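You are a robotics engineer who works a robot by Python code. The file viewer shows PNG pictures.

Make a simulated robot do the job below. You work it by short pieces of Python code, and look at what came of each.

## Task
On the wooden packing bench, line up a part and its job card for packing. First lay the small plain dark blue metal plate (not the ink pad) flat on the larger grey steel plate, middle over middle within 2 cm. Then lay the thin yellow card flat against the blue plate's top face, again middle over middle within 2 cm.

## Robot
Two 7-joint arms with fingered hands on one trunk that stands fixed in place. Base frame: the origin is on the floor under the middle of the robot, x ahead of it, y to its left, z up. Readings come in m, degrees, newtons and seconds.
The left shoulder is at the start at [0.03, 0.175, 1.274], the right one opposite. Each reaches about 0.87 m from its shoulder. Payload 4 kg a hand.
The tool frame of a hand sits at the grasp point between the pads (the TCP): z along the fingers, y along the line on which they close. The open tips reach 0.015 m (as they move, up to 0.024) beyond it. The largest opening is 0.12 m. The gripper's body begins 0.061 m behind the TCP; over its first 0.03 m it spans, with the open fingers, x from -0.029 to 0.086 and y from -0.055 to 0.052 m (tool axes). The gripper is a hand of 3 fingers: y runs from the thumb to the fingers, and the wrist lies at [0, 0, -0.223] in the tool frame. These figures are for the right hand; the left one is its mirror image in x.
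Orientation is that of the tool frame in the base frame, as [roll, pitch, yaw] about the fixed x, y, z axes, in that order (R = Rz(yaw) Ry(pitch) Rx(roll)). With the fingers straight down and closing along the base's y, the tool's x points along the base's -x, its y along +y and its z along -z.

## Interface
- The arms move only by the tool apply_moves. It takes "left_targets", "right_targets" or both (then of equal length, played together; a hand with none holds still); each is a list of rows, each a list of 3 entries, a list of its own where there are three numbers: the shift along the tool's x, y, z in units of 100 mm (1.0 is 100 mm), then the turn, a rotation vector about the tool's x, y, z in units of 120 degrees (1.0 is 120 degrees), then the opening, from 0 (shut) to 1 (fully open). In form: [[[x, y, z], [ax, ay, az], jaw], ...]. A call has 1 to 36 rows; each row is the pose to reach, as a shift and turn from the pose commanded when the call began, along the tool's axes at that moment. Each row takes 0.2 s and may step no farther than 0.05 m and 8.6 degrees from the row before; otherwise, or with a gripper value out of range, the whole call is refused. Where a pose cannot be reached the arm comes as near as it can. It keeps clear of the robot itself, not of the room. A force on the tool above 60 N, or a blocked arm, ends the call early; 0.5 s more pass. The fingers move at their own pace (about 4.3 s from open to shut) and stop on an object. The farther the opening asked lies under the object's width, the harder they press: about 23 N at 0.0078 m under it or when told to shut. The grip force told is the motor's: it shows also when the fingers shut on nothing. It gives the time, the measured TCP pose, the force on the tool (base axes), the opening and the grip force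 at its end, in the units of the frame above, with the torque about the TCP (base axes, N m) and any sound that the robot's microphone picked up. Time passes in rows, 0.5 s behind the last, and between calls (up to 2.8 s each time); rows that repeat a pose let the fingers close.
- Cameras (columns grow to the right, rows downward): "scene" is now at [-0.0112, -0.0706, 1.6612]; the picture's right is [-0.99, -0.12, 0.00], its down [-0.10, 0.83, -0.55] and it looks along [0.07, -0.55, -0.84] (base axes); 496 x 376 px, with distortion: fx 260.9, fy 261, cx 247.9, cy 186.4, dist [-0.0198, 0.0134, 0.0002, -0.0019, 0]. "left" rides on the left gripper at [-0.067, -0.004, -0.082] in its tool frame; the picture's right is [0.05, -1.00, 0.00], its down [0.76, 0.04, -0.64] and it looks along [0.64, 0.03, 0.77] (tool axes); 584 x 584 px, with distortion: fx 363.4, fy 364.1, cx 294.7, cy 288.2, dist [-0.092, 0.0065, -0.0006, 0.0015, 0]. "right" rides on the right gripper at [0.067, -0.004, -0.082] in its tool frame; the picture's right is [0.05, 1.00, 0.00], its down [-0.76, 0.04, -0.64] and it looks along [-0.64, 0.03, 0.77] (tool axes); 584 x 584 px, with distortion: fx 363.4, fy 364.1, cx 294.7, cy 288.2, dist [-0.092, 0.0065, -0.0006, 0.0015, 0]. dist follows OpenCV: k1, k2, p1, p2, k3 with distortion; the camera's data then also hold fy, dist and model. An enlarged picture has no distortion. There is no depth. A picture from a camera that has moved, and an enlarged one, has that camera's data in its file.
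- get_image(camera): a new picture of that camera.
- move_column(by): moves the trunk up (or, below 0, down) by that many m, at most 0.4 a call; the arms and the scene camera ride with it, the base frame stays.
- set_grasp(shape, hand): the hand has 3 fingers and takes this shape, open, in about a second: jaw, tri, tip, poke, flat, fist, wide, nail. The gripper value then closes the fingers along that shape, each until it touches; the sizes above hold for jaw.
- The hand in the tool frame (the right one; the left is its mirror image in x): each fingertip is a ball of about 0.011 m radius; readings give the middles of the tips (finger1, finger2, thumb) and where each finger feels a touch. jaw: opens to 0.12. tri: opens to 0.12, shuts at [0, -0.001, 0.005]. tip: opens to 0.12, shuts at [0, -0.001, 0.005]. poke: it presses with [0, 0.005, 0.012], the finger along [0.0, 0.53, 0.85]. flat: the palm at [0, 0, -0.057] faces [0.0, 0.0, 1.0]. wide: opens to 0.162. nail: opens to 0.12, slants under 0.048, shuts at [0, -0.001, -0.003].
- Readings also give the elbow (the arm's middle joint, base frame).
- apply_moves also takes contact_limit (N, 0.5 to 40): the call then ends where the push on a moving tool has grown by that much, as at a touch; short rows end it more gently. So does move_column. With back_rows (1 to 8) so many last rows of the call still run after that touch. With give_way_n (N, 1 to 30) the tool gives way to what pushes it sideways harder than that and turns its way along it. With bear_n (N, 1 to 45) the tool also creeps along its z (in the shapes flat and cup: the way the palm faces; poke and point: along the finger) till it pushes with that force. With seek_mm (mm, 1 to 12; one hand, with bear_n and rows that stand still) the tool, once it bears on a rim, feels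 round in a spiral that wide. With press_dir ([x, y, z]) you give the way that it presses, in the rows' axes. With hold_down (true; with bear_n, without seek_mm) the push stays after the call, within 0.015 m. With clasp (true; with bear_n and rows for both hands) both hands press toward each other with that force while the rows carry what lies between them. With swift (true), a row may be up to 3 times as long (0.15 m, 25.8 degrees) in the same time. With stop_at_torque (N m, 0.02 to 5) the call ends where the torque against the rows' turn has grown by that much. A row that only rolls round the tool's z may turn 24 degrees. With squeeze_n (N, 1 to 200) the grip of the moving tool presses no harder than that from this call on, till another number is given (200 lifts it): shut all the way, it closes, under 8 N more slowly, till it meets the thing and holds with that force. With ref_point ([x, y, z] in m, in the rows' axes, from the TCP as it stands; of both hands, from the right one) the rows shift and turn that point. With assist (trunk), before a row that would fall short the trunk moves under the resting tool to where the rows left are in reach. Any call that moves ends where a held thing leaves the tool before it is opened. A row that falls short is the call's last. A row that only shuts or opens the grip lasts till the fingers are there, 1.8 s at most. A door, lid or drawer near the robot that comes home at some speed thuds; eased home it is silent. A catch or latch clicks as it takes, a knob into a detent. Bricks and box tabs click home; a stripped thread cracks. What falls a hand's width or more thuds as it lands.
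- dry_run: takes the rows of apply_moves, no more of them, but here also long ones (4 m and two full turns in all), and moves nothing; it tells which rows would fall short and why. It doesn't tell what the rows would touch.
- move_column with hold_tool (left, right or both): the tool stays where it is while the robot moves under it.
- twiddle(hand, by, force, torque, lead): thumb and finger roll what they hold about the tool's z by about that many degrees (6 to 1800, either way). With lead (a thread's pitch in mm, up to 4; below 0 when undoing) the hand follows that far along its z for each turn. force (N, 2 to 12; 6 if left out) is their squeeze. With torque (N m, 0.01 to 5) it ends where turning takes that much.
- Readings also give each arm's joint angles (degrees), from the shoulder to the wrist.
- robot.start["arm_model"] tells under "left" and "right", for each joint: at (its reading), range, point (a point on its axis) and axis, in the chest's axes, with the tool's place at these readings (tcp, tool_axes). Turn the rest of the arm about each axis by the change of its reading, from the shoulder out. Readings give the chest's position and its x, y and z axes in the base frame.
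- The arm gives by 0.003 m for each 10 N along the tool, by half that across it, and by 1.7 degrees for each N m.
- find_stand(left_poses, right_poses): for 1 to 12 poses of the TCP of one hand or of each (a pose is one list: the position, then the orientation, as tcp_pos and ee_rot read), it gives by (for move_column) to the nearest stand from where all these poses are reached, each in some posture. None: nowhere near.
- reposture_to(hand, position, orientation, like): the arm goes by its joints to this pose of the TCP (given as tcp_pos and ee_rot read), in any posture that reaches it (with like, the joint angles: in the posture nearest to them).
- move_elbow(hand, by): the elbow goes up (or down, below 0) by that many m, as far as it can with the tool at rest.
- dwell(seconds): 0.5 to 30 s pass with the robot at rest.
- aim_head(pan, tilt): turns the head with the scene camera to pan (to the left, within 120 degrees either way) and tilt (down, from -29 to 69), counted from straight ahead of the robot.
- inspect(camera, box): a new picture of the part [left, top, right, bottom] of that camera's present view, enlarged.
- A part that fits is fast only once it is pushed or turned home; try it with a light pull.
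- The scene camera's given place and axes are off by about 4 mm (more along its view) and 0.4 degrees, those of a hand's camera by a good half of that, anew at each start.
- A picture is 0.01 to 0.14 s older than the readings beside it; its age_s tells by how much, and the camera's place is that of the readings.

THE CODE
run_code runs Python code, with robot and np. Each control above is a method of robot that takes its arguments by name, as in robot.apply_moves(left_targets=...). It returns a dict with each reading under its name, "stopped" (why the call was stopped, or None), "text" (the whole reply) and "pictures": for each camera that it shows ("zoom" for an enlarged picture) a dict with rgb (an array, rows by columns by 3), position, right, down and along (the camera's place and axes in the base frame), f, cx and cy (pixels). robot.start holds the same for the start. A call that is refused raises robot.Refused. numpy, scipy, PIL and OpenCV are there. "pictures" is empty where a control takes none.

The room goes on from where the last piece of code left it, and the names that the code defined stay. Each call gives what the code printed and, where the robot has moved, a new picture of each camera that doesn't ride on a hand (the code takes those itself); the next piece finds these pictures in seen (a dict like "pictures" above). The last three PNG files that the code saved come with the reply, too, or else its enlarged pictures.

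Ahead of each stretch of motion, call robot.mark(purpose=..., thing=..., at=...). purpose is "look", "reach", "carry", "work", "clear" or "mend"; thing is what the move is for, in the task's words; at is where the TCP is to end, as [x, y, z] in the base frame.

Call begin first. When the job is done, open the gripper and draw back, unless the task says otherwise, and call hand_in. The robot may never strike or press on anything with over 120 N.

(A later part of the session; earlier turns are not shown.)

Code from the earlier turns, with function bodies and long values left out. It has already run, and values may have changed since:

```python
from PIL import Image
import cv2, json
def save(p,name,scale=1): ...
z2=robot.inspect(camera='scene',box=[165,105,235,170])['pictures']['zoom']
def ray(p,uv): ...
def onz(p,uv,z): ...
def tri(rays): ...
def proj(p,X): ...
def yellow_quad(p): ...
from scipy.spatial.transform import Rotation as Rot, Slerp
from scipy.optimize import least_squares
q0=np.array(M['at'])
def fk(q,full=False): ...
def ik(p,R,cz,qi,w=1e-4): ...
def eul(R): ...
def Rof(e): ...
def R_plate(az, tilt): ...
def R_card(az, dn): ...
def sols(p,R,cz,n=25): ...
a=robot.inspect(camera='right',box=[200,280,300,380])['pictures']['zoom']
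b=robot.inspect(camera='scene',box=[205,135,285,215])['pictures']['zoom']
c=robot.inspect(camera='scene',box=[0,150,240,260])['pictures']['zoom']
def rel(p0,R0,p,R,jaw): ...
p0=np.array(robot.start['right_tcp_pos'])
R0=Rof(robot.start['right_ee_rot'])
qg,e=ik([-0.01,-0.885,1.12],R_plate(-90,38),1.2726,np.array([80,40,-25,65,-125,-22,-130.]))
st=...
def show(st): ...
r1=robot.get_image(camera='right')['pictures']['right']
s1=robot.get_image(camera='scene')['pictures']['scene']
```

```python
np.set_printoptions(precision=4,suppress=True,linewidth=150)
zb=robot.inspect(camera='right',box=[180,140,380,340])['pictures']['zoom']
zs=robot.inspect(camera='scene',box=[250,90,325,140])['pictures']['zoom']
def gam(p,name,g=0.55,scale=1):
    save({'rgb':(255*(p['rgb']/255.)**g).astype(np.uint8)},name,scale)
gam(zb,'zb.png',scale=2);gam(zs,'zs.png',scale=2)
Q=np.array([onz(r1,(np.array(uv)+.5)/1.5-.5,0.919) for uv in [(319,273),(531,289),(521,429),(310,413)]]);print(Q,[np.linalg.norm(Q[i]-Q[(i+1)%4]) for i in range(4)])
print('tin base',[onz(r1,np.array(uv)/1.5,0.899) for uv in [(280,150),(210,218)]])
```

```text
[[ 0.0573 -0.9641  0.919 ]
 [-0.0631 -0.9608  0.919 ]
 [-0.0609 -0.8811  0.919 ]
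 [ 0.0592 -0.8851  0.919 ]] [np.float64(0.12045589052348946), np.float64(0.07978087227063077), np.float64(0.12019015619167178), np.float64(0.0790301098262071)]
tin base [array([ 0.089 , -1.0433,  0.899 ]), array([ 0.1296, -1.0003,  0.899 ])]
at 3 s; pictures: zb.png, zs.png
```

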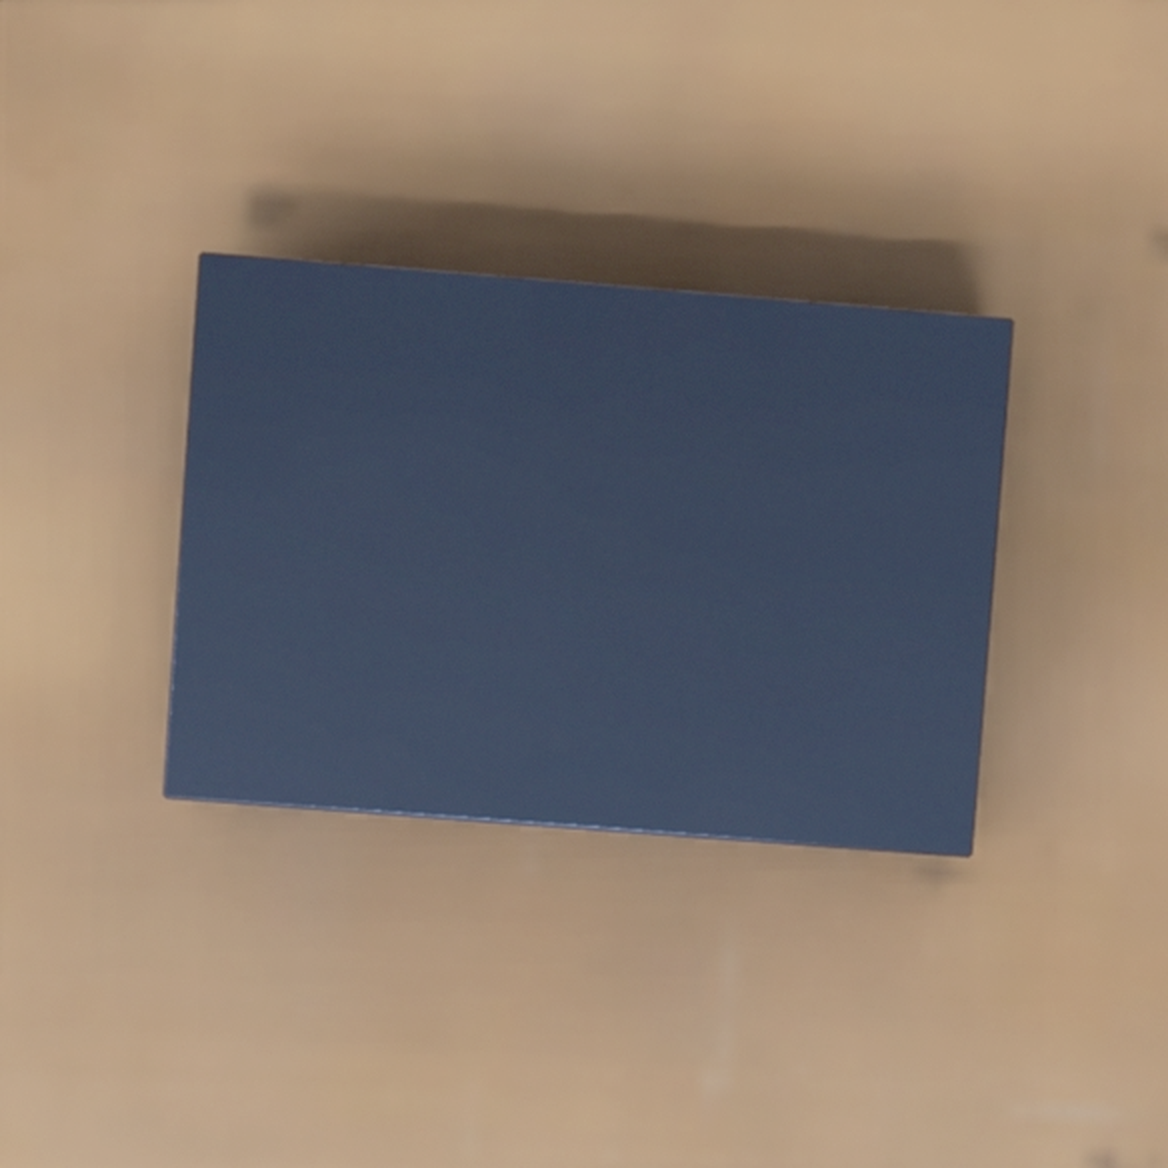

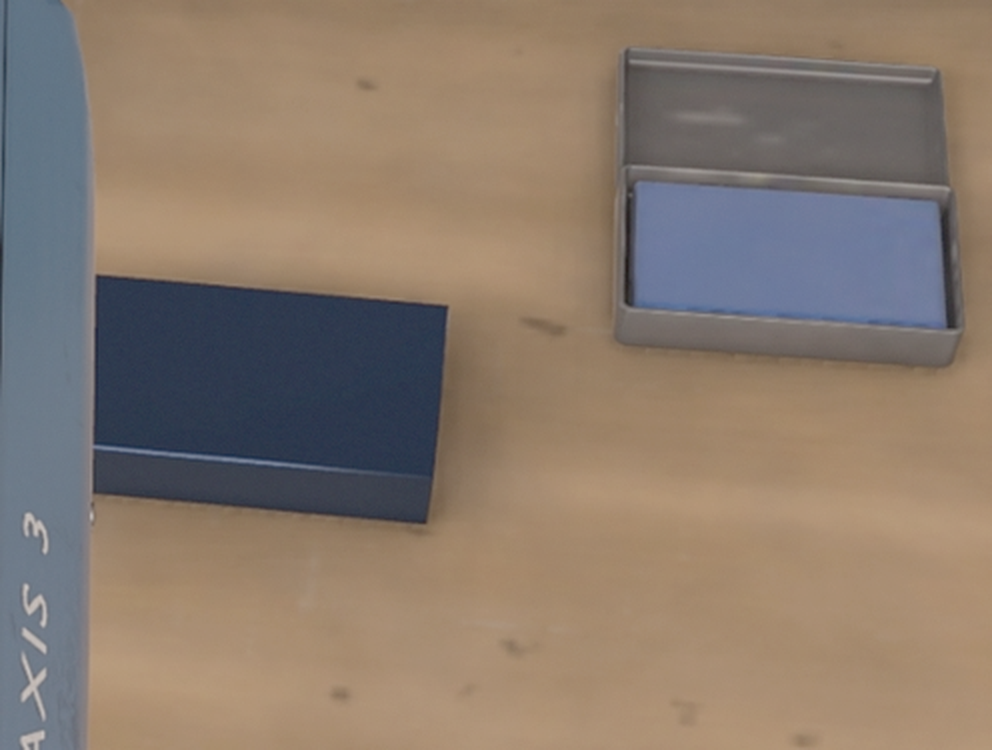

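```python
h=lambda uv:(np.array(uv)+.5)/2-.5
for a_,b_ in [((1014,319),(448,306)),((972,857),(432,476)),((936,874),(414,529))]:
    print(tri([ray(zb,h(a_)),ray(zs,h(b_))]))
for a_,b_ in [((578,272),(545,325)),((482,77),(366,84)),((557,512),(513,648)),((471,549),(341,694))]:
    print(tri([ray(r1,(np.array(a_)+.5)/1.5-.5),ray(zs,h(b_))]))
for z in (0.917,0.919,0.921,0.923): print(z,onz(zs,h((432,476)),z),onz(zs,h((426,523)),0.899))
zz=robot.inspect(camera='scene',box=[165,135,205,165])['pictures']['zoom'];gam(zz,'zz.png',0.8,2);gam(z2,'z2.png',0.8,2.5)
```

```text
(array([-0.0602, -0.9596,  0.9219]), [0.0025737058632463463, 0.0025737058632464074])
(array([-0.0583, -0.8805,  0.9219]), [0.0020899925629930165, 0.002089992562993017])
(array([-0.0555, -0.8771,  0.9029]), [0.0026750107640023716, 0.002675010764002401])
(array([-0.0924, -0.9759,  0.9037]), [0.0016700421941375008, 0.0016700421941374657])
(array([-0.0284, -1.0918,  0.9043]), [0.0029294293326241096, 0.0029294293326241057])
(array([-0.0871, -0.8308,  0.9014]), [0.001658298579118248, 0.001658298579118245])
(array([-0.0359, -0.8062,  0.9002]), [0.001351040143402154, 0.0013510401434021681])
0.917 [-0.0565 -0.8853  0.917 ] [-0.0567 -0.8836  0.899 ]
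0.919 [-0.0564 -0.8831  0.919 ] [-0.0567 -0.8836  0.899 ]
0.921 [-0.0563 -0.8809  0.921 ] [-0.0567 -0.8836  0.899 ]
0.923 [-0.0561 -0.8787  0.923 ] [-0.0567 -0.8836  0.899 ]
at 3 s; pictures: zz.png, z2.png
```

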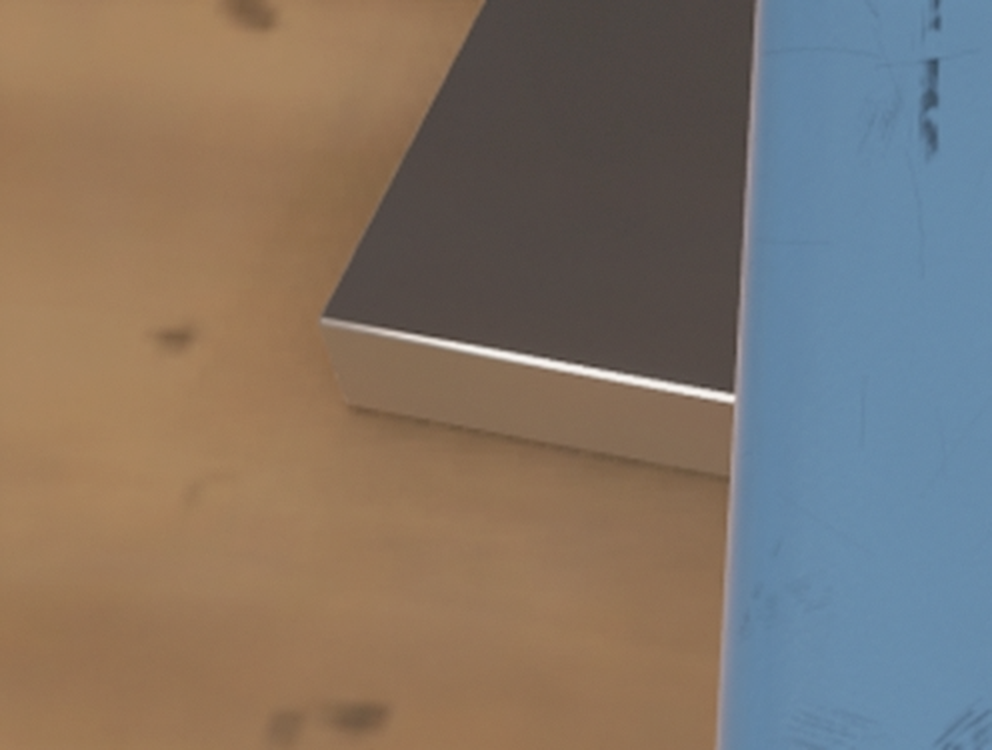

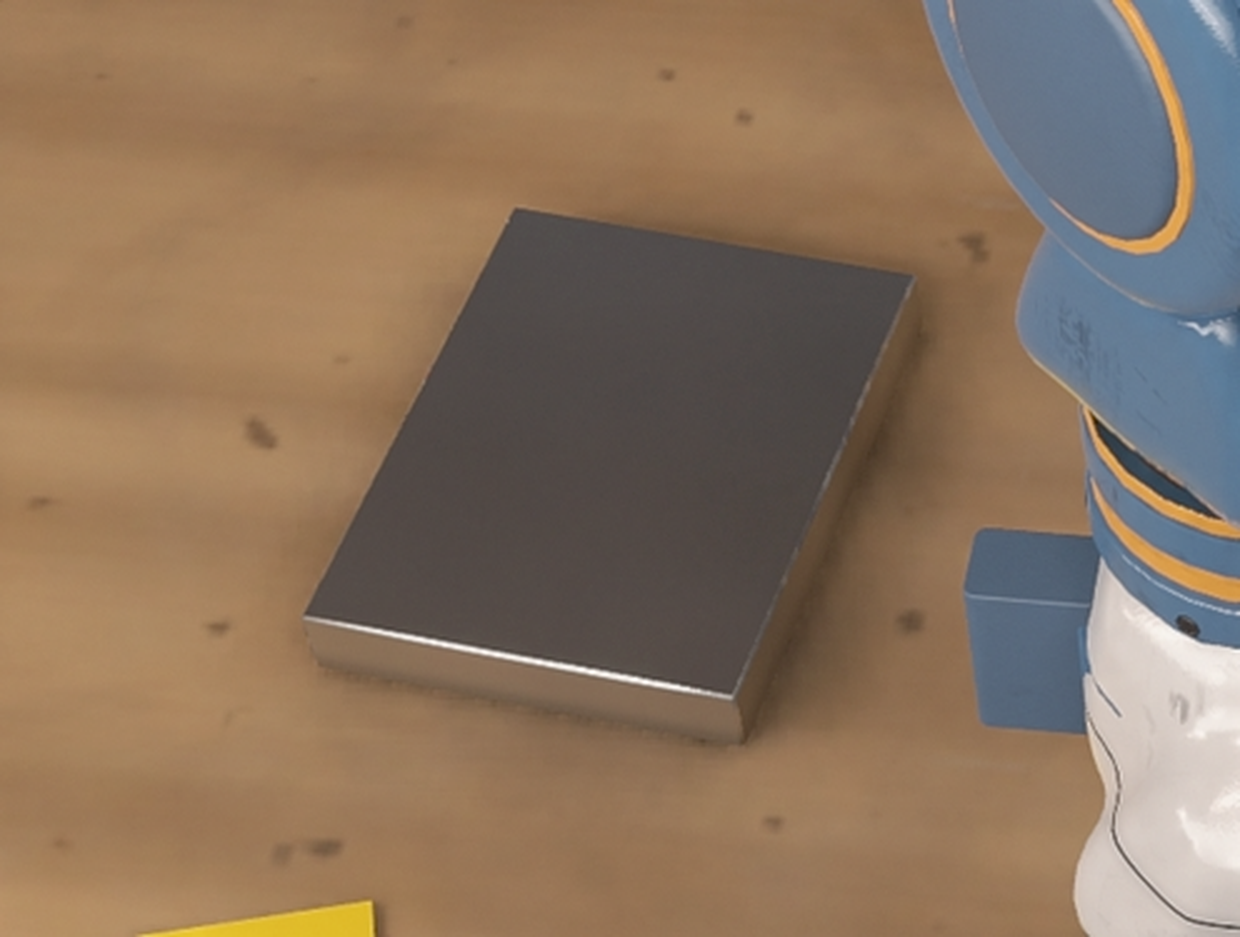

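```python
pT=np.array(st['right_tcp_pos']);RT=Rof(st['right_ee_rot'])
def tool_pt(p,uv,x,pT,RT):
    o,d=ray(p,uv);o=RT.T@(o-pT);d=RT.T@d
    return o+d*(x-o[0])/d[0]
for n,uv,x in [('f1 dip',(860,339),.0275),('f1 pip',(890,410),.028),('th pip',(72,451),.014),('th dip',(88,392),.013)]:
    print(n,tool_pt(r1,np.array(uv)/1.5,x,pT,RT))
im=(255*(r1['rgb']/255.)**.55).astype(np.uint8);im=cv2.resize(im,None,fx=2,fy=2,interpolation=cv2.INTER_CUBIC)
for t in st['right_fingertips']:
    X=pT+RT@np.array(t);uv=proj(r1,X)[0]*2
    d=X-r1['position'];d/=np.linalg.norm(d);e1=np.cross(d,[1,0,0]);e1/=np.linalg.norm(e1);e2=np.cross(d,e1)
    ring=proj(r1,np.array([X+.011*(np.cos(a)*e1+np.sin(a)*e2) for a in np.linspace(0,6.28,30)]))*2
    cv2.polylines(im,[ring.astype(np.int32)],True,(255,0,0),1)
Image.fromarray(im).save('f.png')
l=robot.get_image(camera='left')['pictures']['left']
zz=robot.inspect(camera='scene',box=[255,50,315,95])['pictures']['zoom'];gam(zz,'zz.png',0.8,2)
```

```text
f1 dip [ 0.0275  0.0701 -0.0043]
f1 pip [ 0.028   0.0609 -0.0256]
th pip [ 0.014  -0.0565 -0.0257]
th dip [ 0.013  -0.0624 -0.0099]
at 3 s; pictures: f.png, zz.png
```

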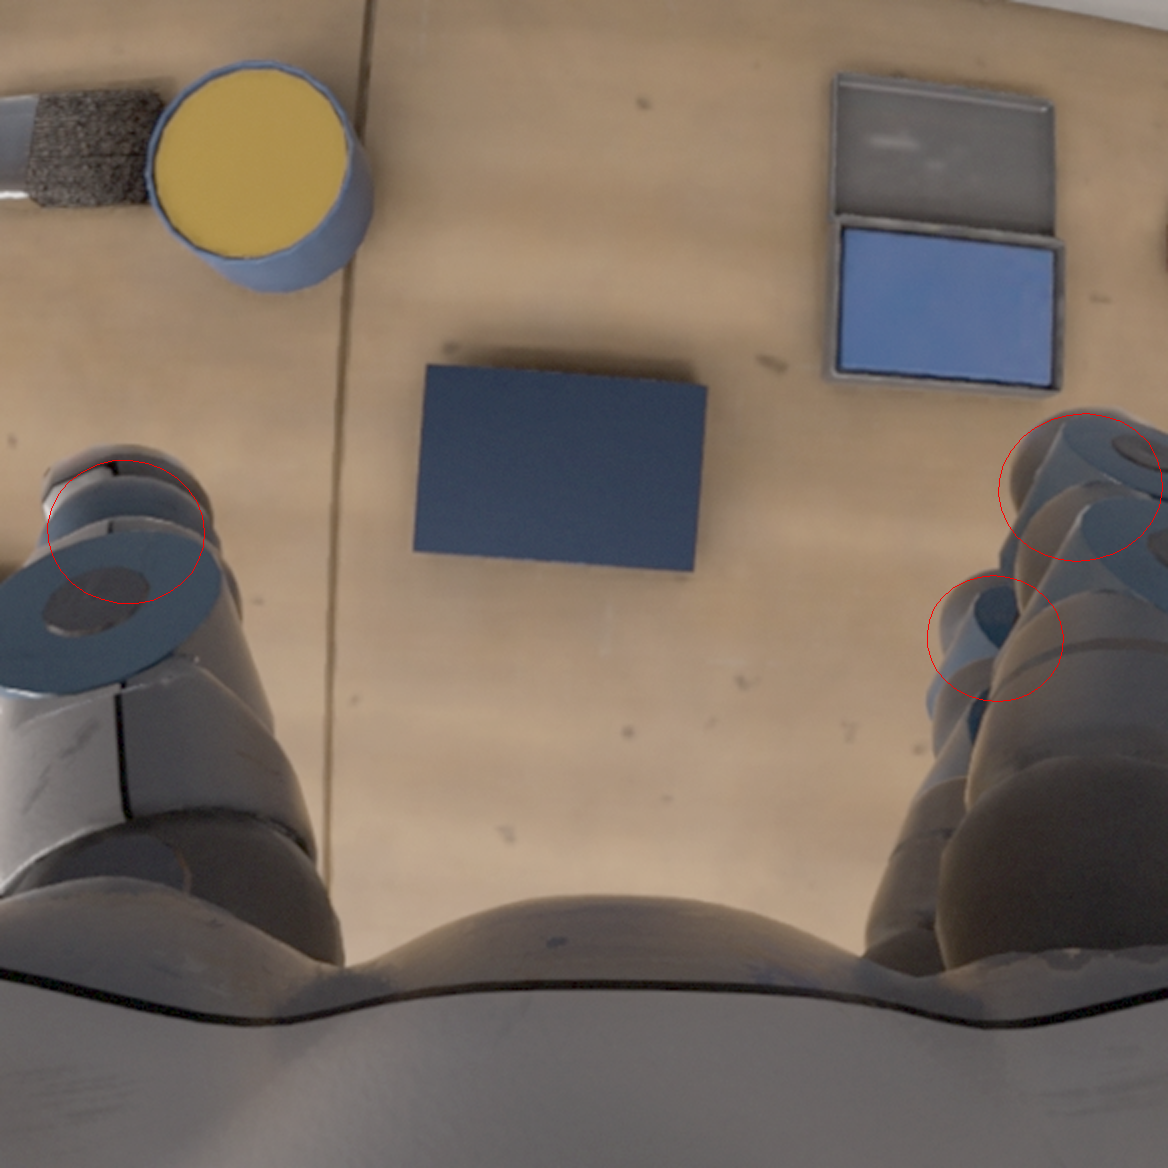

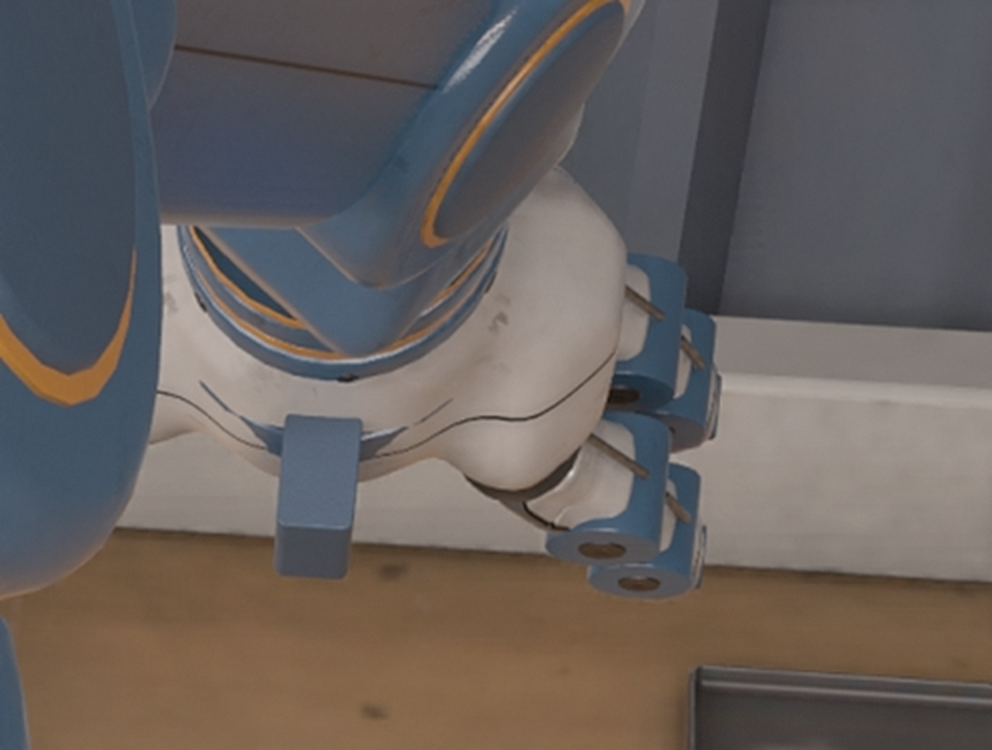

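```python
robot.mark(purpose='reach',thing='small plain dark blue metal plate',at=[-0.001,-0.932,0.924])
robot.set_grasp(shape='wide',hand='right')
st=robot.move_column(by=-0.11);show(st)
r2=robot.get_image(camera='right')['pictures']['right'];gam(r2,'r.png',0.6,2)
zb2=robot.inspect(camera='right',box=[140,80,420,360])['pictures']['zoom']
def fit_quad(score,init,hw=6):
    # sub-pixel edges of a quad; score is high inside
    from scipy.ndimage import map_coordinates, gaussian_filter
    sc=gaussian_filter(score.astype(float),0.8);init=np.array(init,float);c=init.mean(0);L=[]
    for i in range(4):
        a,b=init[i],init[(i+1)%4];t=(b-a)/np.linalg.norm(b-a);n=np.array([-t[1],t[0]])
        if n@(a-c)<0:n=-n
        ss=np.arange(-hw,hw,.1);pts=[]
        for u in np.linspace(.1,.9,40):
            p=a+(b-a)*u;v=map_coordinates(sc,[p[1]+ss*n[1],p[0]+ss*n[0]],order=3,prefilter=False)
            pts.append(p+n*ss[np.argmin(np.gradient(v))])
        vx,vy,x,y=cv2.fitLine(np.array(pts,np.float32),cv2.DIST_L1,0,.01,.01).ravel();L.append(np.cross([x,y,1],[x+vx*100,y+vy*100,1]))
    o=[np.cross(L[i-1],L[i]) for i in range(4)]
    return np.array([v[:2]/v[2] for v in o])
def blue_quad(p):
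    rgb=p['rgb'].astype(float);m=((rgb[...,2]>rgb[...,0]+10)&(rgb[...,0]<45)).astype(np.uint8)
    m=cv2.morphologyEx(m,cv2.MORPH_OPEN,np.ones((5,5)))
    cs,_=cv2.findContours(m,cv2.RETR_EXTERNAL,cv2.CHAIN_APPROX_NONE);hh=cv2.convexHull(max(cs,key=cv2.contourArea))
    for e in np.linspace(1,25,50):
        a=cv2.approxPolyDP(hh,e,True)
        if len(a)==4:break
    a=a.reshape(-1,2);a=np.roll(a,-np.argmin(a.sum(1)),0)
    return fit_quad(-rgb[...,0],a)
qa,qb=blue_quad(zb),blue_quad(zb2);print(qa,qb)
for z in (0.916,0.92,0.924):
    for p_,q_ in((zb,qa),(zb2,qb)):
        Q=np.array([onz(p_,uv,z) for uv in q_]);print(z,Q.mean(0),np.array([np.linalg.norm(Q[i]-Q[(i+1)%4]) for i in range(4)]),Q[0]-Q[1]+Q[3]-Q[2])
```

```text
t: 5.7
right_tcp_pos: [-0.0103, -0.885, 1.0101]
right_ee_rot: [179.9, -38.0, -90.0]
right_ft_force: [-0.2, 1.0, 0.6]
right_ft_torque: [0.01, -0.01, 0.0]
right_finger_gap: 0.1618
right_finger_force: 0.1
right_shape: wide
right_fingertips: [[0.0143, 0.0881, -0.0069], [-0.0144, 0.0875, -0.0065], [-0.0006, -0.0904, -0.0121]]
right_joint angles: [77.2, 38.8, -31.0, 66.4, -128.8, -26.1, -127.9]
right_elbow: [0.0609, -0.473, 1.3078]
trunk travel left (down, up): [-0.226, 0.314]
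chest position: [0.0004, -0.0001, 1.1624]
chest axes: [[1.0, 0.0001, -0.0001], [-0.0001, 1.0, 0.0], [0.0001, 0.0, 1.0]]
head pan, tilt: [-83.1, 56.6]
[[ 98.9828 126.2052]
 [506.8025 159.7301]
 [485.7405 428.6791]
 [ 80.6478 399.1921]] [[ 78.2504 114.7378]
 [519.9654 152.6193]
 [496.8003 443.1452]
 [ 59.8355 411.8894]]
0.916 [-0.0018 -0.9227  0.916 ] [0.1217 0.0809 0.1219 0.0809] [ 0.2435 -0.0075  0.    ]
0.916 [-0.0024 -0.9235  0.916 ] [0.1219 0.0812 0.1222 0.0811] [ 0.2439 -0.0075  0.    ]
0.92 [-0.0019 -0.9223  0.92  ] [0.1201 0.0799 0.1203 0.0799] [ 0.2404 -0.0074  0.    ]
0.92 [-0.0025 -0.9228  0.92  ] [0.1195 0.0796 0.1198 0.0795] [ 0.2391 -0.0073  0.    ]
0.924 [-0.0019 -0.9219  0.924 ] [0.1186 0.0788 0.1188 0.0788] [ 0.2372 -0.0073  0.    ]
0.924 [-0.0026 -0.9221  0.924 ] [0.117  0.078  0.1173 0.0779] [ 0.2343 -0.0072  0.    ]
at 6 s; pictures: scene, r.png
```

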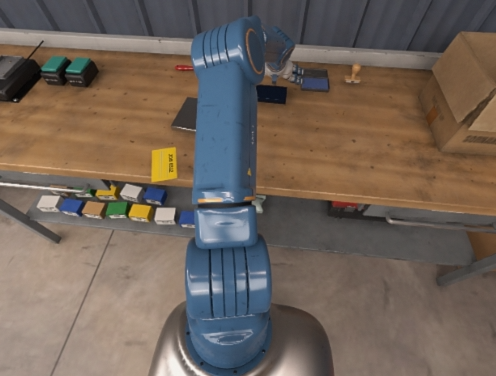

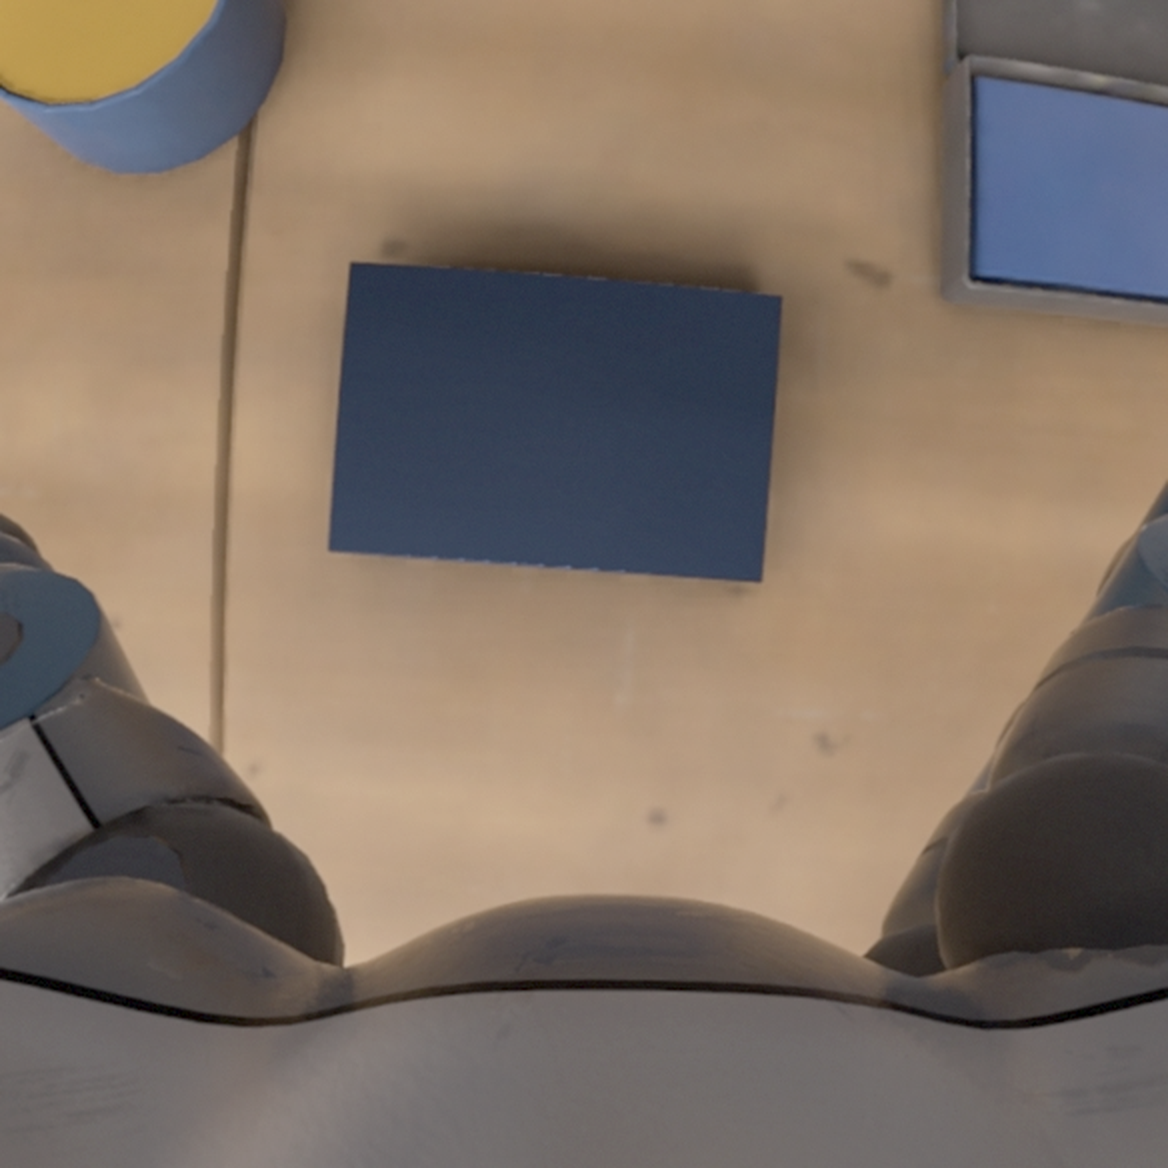

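```python
cmd={'p':np.array([-0.01,-0.885,1.01]),'R':R_plate(-90,38),'j':1.0}
def send(poses,dry=False,**kw):
    rows=[rel(cmd['p'],cmd['R'],p,R,j) for p,R,j in poses]
    if dry: return robot.dry_run(right_targets=rows)['text']
    st=robot.apply_moves(right_targets=rows,**kw)
    if st['stopped']:
        cmd.update(p=np.array(st['right_tcp_pos']),R=Rof(st['right_ee_rot']));print('STOPPED',st['stopped'])
    else: cmd.update(p=np.array(poses[-1][0]),R=poses[-1][1],j=poses[-1][2])
    return st
def ease(n): 
    u=np.arange(1,n+1)/n;return 0.35*u+0.65*(3*u**2-2*u**3)
def bez(ctrl,u):
    c=np.array(ctrl,float)
    while len(c)>1:c=c[:-1]*(1-u)+c[1:]*u
    return c[0]
def path(p,R,j,n,via=(),frm=None,rot_span=(0,1)):
    p0,R0,j0=frm or (cmd['p'],cmd['R'],cmd['j'])
    sl=Slerp([0,1],Rot.from_matrix([R0,R]))
    f=lambda u:float(np.clip((u-rot_span[0])/(rot_span[1]-rot_span[0]),0,1))
    return [(bez([p0,*via,p],u),sl(f(u)).as_matrix(),j0+(j-j0)*min(u,1)) for u in ease(n)]
def tips(st):
    return np.array(st['right_tcp_pos'])+np.array(st['right_fingertips'])@Rof(st['right_ee_rot']).T
u_=np.array([-0.015,0.142,0.0015]);u_/=np.linalg.norm(u_);z_=np.array([0,0,1.])-u_[2]*u_;z_/=np.linalg.norm(z_)
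G=np.stack([np.cross(u_,z_),u_,z_],1)
Rg=R_plate(-91.76,37)@G.T
mid_t=np.array([-0.0075,-0.0007,0.0042])
pg=np.array([-0.0020,-0.9285,0.9155])-Rg@mid_t
print(pg,eul(Rg))
ps=path(pg,Rg,0.89,7,via=[pg+[0,0,0.04]])
print(send(ps,dry=True))
```

```text
[-0.002  -0.932   0.9234] [174.8793 -36.6985 -84.232 ]
every row is in reach
right fingertips at the last pose, as now bent (base frame): [[-0.088, -0.944, 0.944], [-0.091, -0.92, 0.926], [0.089, -0.921, 0.926]]
at 6 s; pictures: scene
```

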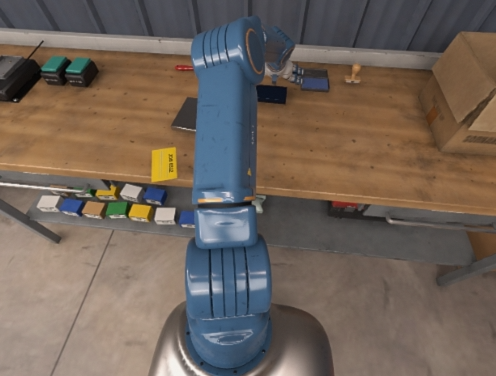

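```python
st=send(ps);show(st);print(tips(st))
r3=robot.get_image(camera='right')['pictures']['right'];gam(r3,'r.png',0.6,2)
```

```text
t: 7.6
right_tcp_pos: [-0.0037, -0.9315, 0.9234]
right_ee_rot: [175.1, -36.7, -84.6]
right_ft_force: [-0.1, 0.7, 0.7]
right_ft_torque: [0.01, -0.01, -0.01]
right_finger_gap: 0.1519
right_finger_force: 0.1
right_shape: wide
right_fingertips: [[0.0152, 0.0839, -0.0052], [-0.0157, 0.0859, -0.0055], [-0.0002, -0.0828, -0.0055]]
right_joint angles: [81.2, 60.2, -36.5, 38.8, -131.0, -31.9, -116.9]
right_elbow: [0.0562, -0.5078, 1.1919]
right joints allow a turn about the tool's z of: [290.0, -60.0]
trunk travel left (down, up): [-0.226, 0.314]
chest position: [0.0005, -0.0001, 1.1623]
chest axes: [[1.0, 0.0001, -0.0002], [-0.0001, 1.0, 0.0001], [0.0002, -0.0001, 1.0]]
head pan, tilt: [-83.1, 56.6]
[[-0.086  -0.9441  0.9424]
 [-0.0903 -0.9194  0.9243]
 [ 0.079  -0.9245  0.922 ]]
at 8 s; pictures: scene, r.png
```

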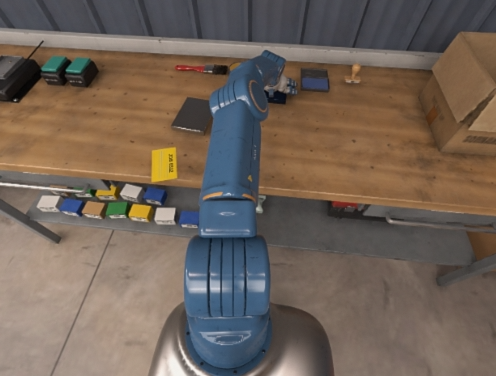

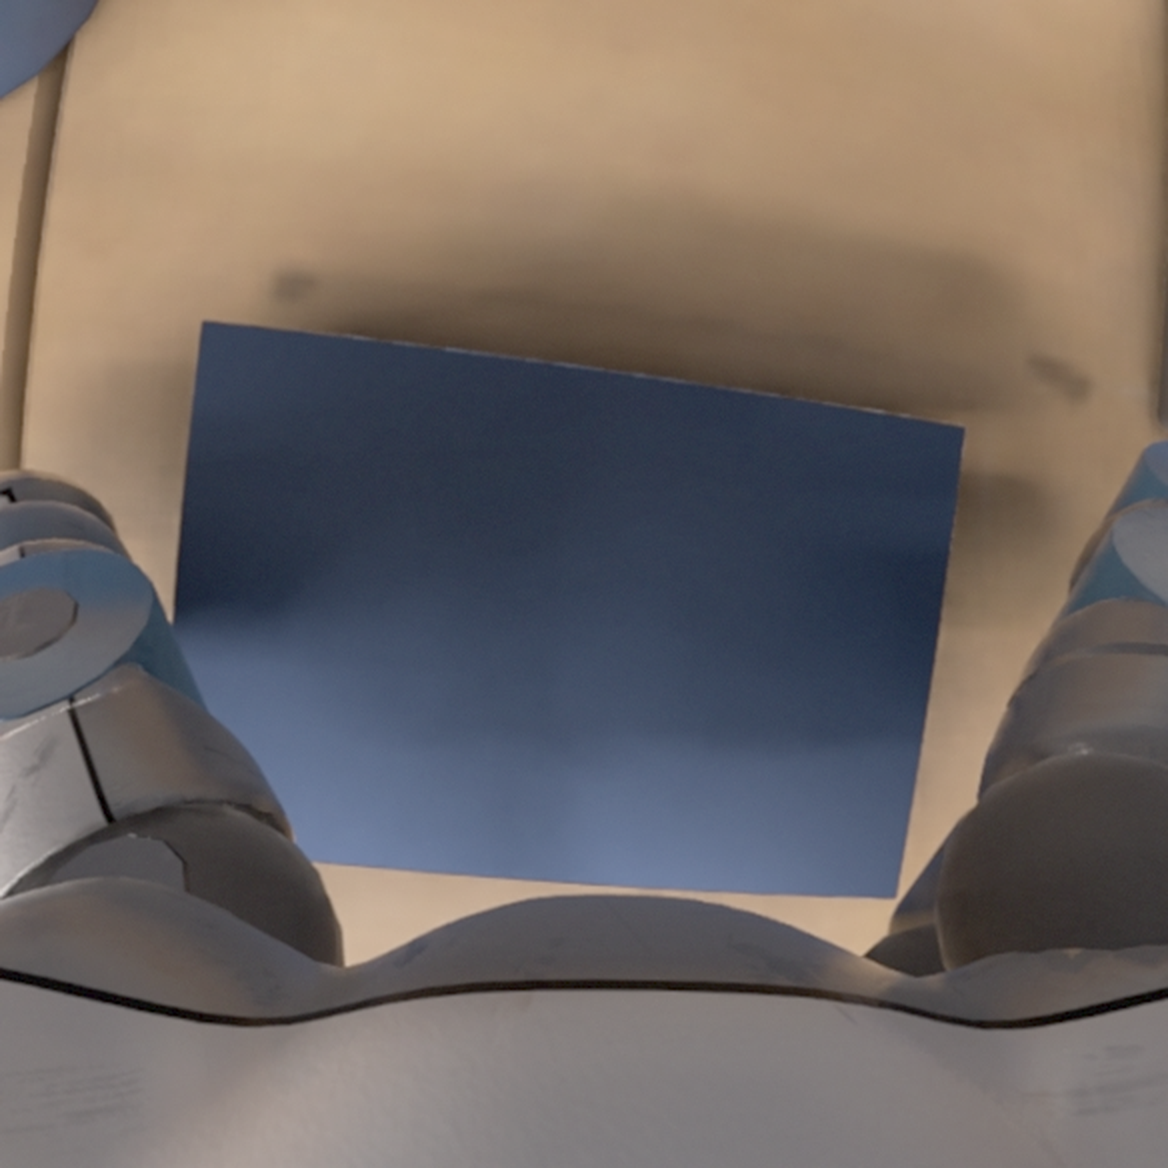

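```python
for z in (0.918,0.92):
    Q=np.array([onz(r3,h(uv),z) for uv in [(203,321),(965,428),(895,897)]]);print(Q,(Q[0]+Q[2])/2,np.linalg.norm(Q[0]-Q[1]),np.linalg.norm(Q[1]-Q[2]))
pg2=pg+[0.001,0,0]
st=send([(pg2,Rg,0.63)]*5);show(st);print(tips(st))
r4=robot.get_image(camera='right')['pictures']['right'];gam(r4,'r.png',0.6,2)
```

```text
[[ 0.0584 -0.9648  0.918 ]
 [-0.0637 -0.9609  0.918 ]
 [-0.061  -0.8801  0.918 ]] [-0.0013 -0.9224  0.918 ] 0.12218319177914364 0.08093986459994032
[[ 0.0575 -0.9643  0.92  ]
 [-0.0625 -0.9605  0.92  ]
 [-0.0597 -0.8811  0.92  ]] [-0.0011 -0.9227  0.92  ] 0.12000523827149402 0.07949708626482543
t: 9.3
right_tcp_pos: [-0.001, -0.9332, 0.923]
right_ee_rot: [175.4, -36.7, -84.7]
right_ft_force: [2.7, -1.4, 2.1]
right_mean force: [1.78, 0.23, 2.5]
right_ft_torque: [0.01, -0.11, -0.03]
right_finger_gap: 0.1167
right_finger_force: 23.3
right_shape: wide
right_fingertips: [[0.0149, 0.0681, 0.0068], [-0.0168, 0.0729, 0.0023], [-0.001, -0.0654, 0.0047]]
right_touch: [-, [-0.0175, 0.0652, -0.0013], [-0.0043, -0.0541, -0.0013]]
right_joint angles: [81.1, 60.1, -36.4, 38.8, -130.9, -32.0, -116.8]
right_elbow: [0.0564, -0.5108, 1.1925]
right joints allow a turn about the tool's z of: [290.0, -60.0]
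trunk travel left (down, up): [-0.226, 0.314]
chest position: [0.0006, 0.0001, 1.1623]
chest axes: [[1.0, 0.0, -0.0004], [0.0, 1.0, -0.0001], [0.0004, 0.0001, 1.0]]
head pan, tilt: [-83.1, 56.6]
[[-0.068  -0.9522  0.9308]
 [-0.075  -0.9244  0.9158]
 [ 0.064  -0.9323  0.9144]]
at 9 s; pictures: scene, r.png
```

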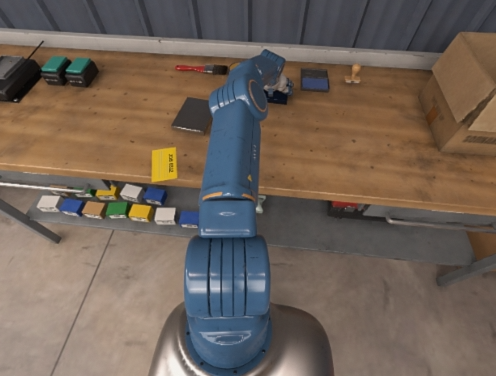

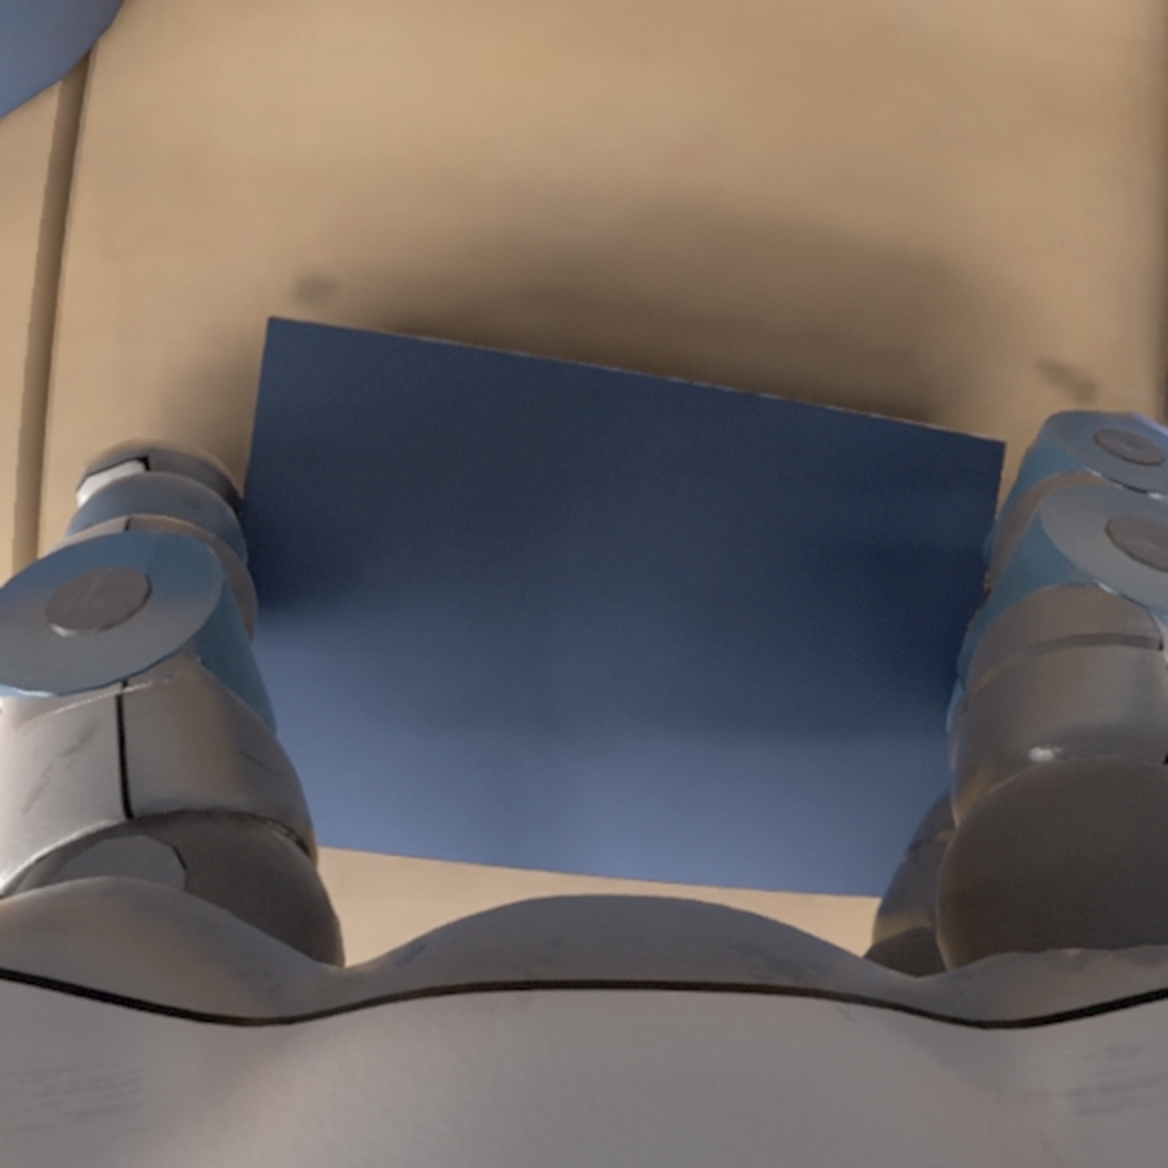

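```python
S=np.array([onz(z2,(np.array(uv)+.5)/2.5-.5,0.918) for uv in [(515,208),(917,276),(735,696),(304,616)]]);print(S,S.mean(0),[np.linalg.norm(S[i]-S[(i+1)%4]) for i in range(4)])
ex=S[0]-S[1]+S[3]-S[2];print(np.degrees(np.arctan2(ex[1],ex[0])))
robot.mark(purpose='carry',thing='small plain dark blue metal plate',at=[0.262,-0.782,0.944])
st=send(path(pg2+[0.002,0.003,0.018],Rg,0.63,4));show(st);print(tips(st))
r5=robot.get_image(camera='right')['pictures']['right'];gam(r5,'r.png',0.6,2)
```

```text
[[ 0.3123 -0.8575  0.918 ]
 [ 0.1934 -0.8441  0.918 ]
 [ 0.2129 -0.686   0.918 ]
 [ 0.3309 -0.6994  0.918 ]] [ 0.2624 -0.7718  0.918 ] [np.float64(0.1196075249601484), np.float64(0.1592319392524036), np.float64(0.11883712369706728), np.float64(0.15915530714454615)]
-6.469068929203663
t: 11.3
right_tcp_pos: [0.0017, -0.9294, 0.941]
right_ee_rot: [174.9, -36.8, -84.3]
right_ft_force: [0.1, -1.1, -5.3]
right_ft_torque: [-0.06, -0.01, 0.03]
right_finger_gap: 0.1107
right_finger_force: 22.6
right_shape: wide
right_fingertips: [[0.015, 0.068, 0.0051], [-0.0157, 0.0701, 0.004], [-0.0002, -0.0649, 0.0041]]
right_touch: [-, [-0.015, 0.0631, 0.0009], [-0.0015, -0.0561, 0.0027]]
right_joint angles: [79.4, 56.9, -36.8, 43.0, -131.1, -31.4, -118.1]
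right_elbow: [0.0636, -0.5074, 1.2121]
right joints allow a turn about the tool's z of: [290.0, -60.0]
trunk travel left (down, up): [-0.226, 0.314]
chest position: [0.0001, -0.0008, 1.1631]
chest axes: [[1.0, 0.0, -0.0003], [0.0, 1.0, 0.0007], [0.0003, -0.0007, 1.0]]
head pan, tilt: [-83.1, 56.6]
[[-0.065  -0.9475  0.9508]
 [-0.0695 -0.9225  0.9334]
 [ 0.0662 -0.9287  0.933 ]]
at 11 s; pictures: scene, r.png
```

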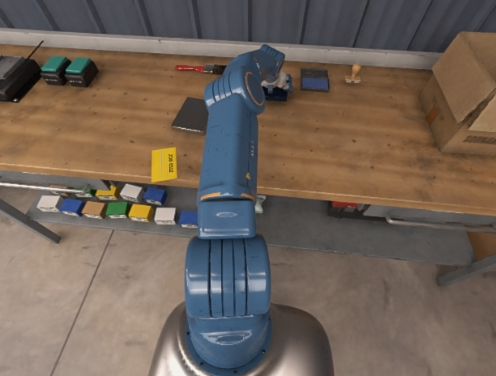

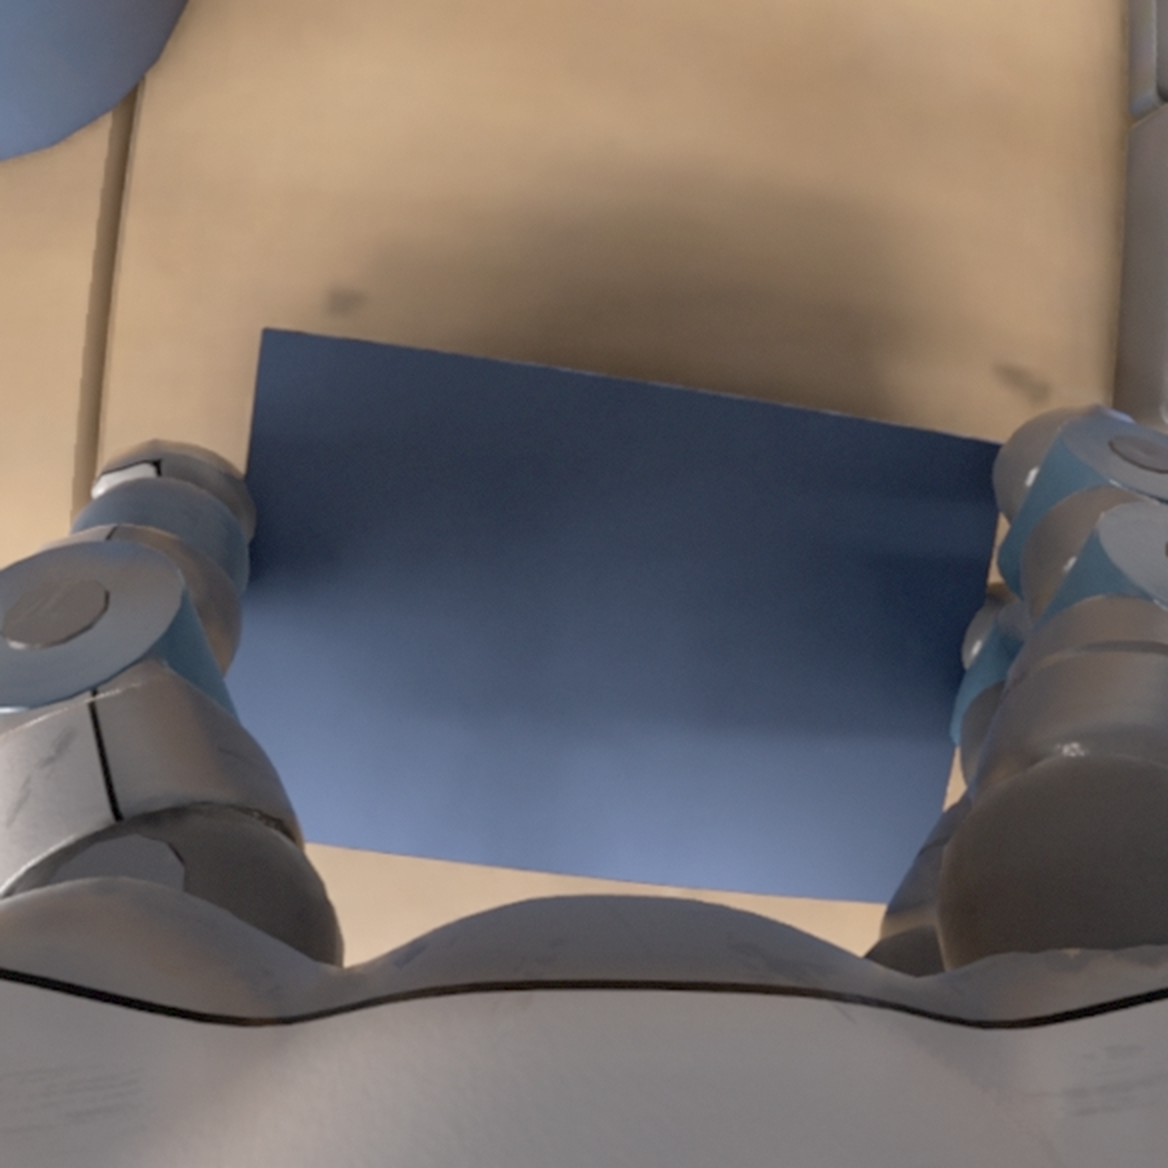

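```python
def fit_rect(p,edge_pts,L,W,c0,yaw0,wt=0.002):
    # edge_pts: list of (axis, sign, uv); returns centre and rotation of the top face
    def f(x):
        R=Rot.from_euler('xyz',x[3:]).as_matrix();out=[]
        for ax,sg,uv in edge_pts:
            o,d=ray(p,uv);o=R.T@(o-x[:3]);d=R.T@d;X=o-d*o[2]/d[2]
            out.append(X[ax]-sg*(L if ax==0 else W)/2)
        return np.r_[out,wt*x[3:5]]
    r=least_squares(f,np.r_[c0,0,0,np.radians(yaw0)],diff_step=None,x_scale=[.01]*3+[.1]*3)
    return r.x[:3],np.degrees(r.x[3:]),np.abs(r.fun).max()
E=[(0,1,(264,328)),(1,-1,(264,328)),(0,1,(246,475)),(1,-1,(998,444)),(0,-1,(997,530)),(0,-1,(945,800)),(1,1,(884,903)),(1,1,(306,843))]
cb,eb,err=fit_rect(r5,[(a,s_,h(uv)) for a,s_,uv in E],0.120,0.080,[0,-0.92,0.938],-2);print(cb,eb,err)
pT=np.array(st['right_tcp_pos']);RT=Rof(st['right_ee_rot'])
cb_t=RT.T@(cb-pT);Rb_t=RT.T@Rof(eb)
Rp=Rof([0,0,-6.5-eb[2]])@RT
pp=np.array([0.259,-0.771,0.949])-Rp@cb_t;print(pp,eul(Rp))
ps=path(pp,Rp,0.63,15,via=[cmd['p']+[0.03,0.03,0.035],pp+[-0.04,-0.02,0.02]])
print(send(ps,dry=True));print(np.array([p for p,_,_ in ps]))
```

```text
[-0.0043 -0.9188  0.9331] [-2.5004  2.2624 -2.9534] 0.0001009886302987123
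[ 0.2643 -0.782   0.9569] [174.9    -36.8    -87.8466]
every row is in reach
right fingertips at the last pose, as now bent (base frame): [[0.197, -0.796, 0.967], [0.194, -0.77, 0.95], [0.329, -0.785, 0.949]]
[[ 0.0044 -0.9259  0.9446]
 [ 0.0109 -0.9208  0.949 ]
 [ 0.0219 -0.9132  0.9539]
 [ 0.0379 -0.903   0.9588]
 [ 0.0592 -0.8903  0.9632]
 [ 0.085  -0.8757  0.9667]
 [ 0.1139 -0.8598  0.9691]
 [ 0.144  -0.8437  0.9701]
 [ 0.1734 -0.8283  0.9699]
 [ 0.2    -0.8145  0.9686]
 [ 0.2225 -0.8031  0.9665]
 [ 0.2399 -0.7942  0.9639]
 [ 0.2523 -0.788   0.9612]
 [ 0.2601 -0.7841  0.9587]
 [ 0.2643 -0.782   0.9569]]
at 11 s; pictures: scene
```

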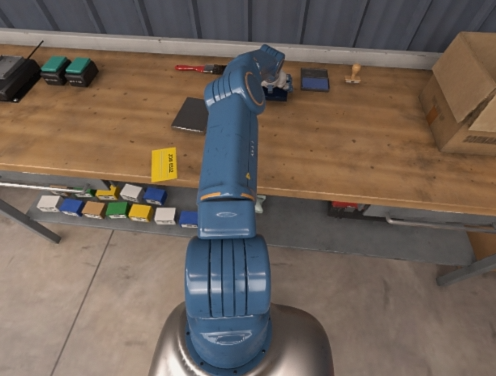

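```python
st=send(ps);show(st);print(tips(st))
r6=robot.get_image(camera='right')['pictures']['right'];gam(r6,'r.png',0.6,2)
```

```text
STOPPED stopped in row 9 (right hand): the held thing left the tool; the commanded pose is now the measured one
t: 13.4
right_tcp_pos: [0.1605, -0.8352, 0.9715]
right_ee_rot: [174.9, -37.1, -86.5]
right_ft_force: [0.5, 1.1, 0.5]
right_ft_torque: [-0.02, 0.02, 0.01]
right_finger_gap: 0.1017
right_finger_force: 0.0
right_shape: wide
right_fingertips: [[0.0153, 0.0631, 0.0051], [-0.0153, 0.0575, 0.0059], [0.0002, -0.0592, 0.0048]]
right_joint angles: [44.7, 44.6, -51.3, 77.1, -135.5, -17.3, -105.8]
right_elbow: [0.1892, -0.4307, 1.3029]
right joints allow a turn about the tool's z of: [290.0, -80.0]
trunk travel left (down, up): [-0.225, 0.315]
chest position: [-0.0, 0.001, 1.1621]
chest axes: [[1.0, 0.0, -0.0008], [0.0, 1.0, -0.0004], [0.0008, 0.0004, 1.0]]
head pan, tilt: [-83.1, 56.6]
stopped in row 9 (right hand): the held thing left the tool; the commanded pose is now the measured one
[[ 0.098  -0.8509  0.9812]
 [ 0.1021 -0.827   0.9617]
 [ 0.2193 -0.8378  0.9636]]
at 13 s; pictures: scene, r.png
```

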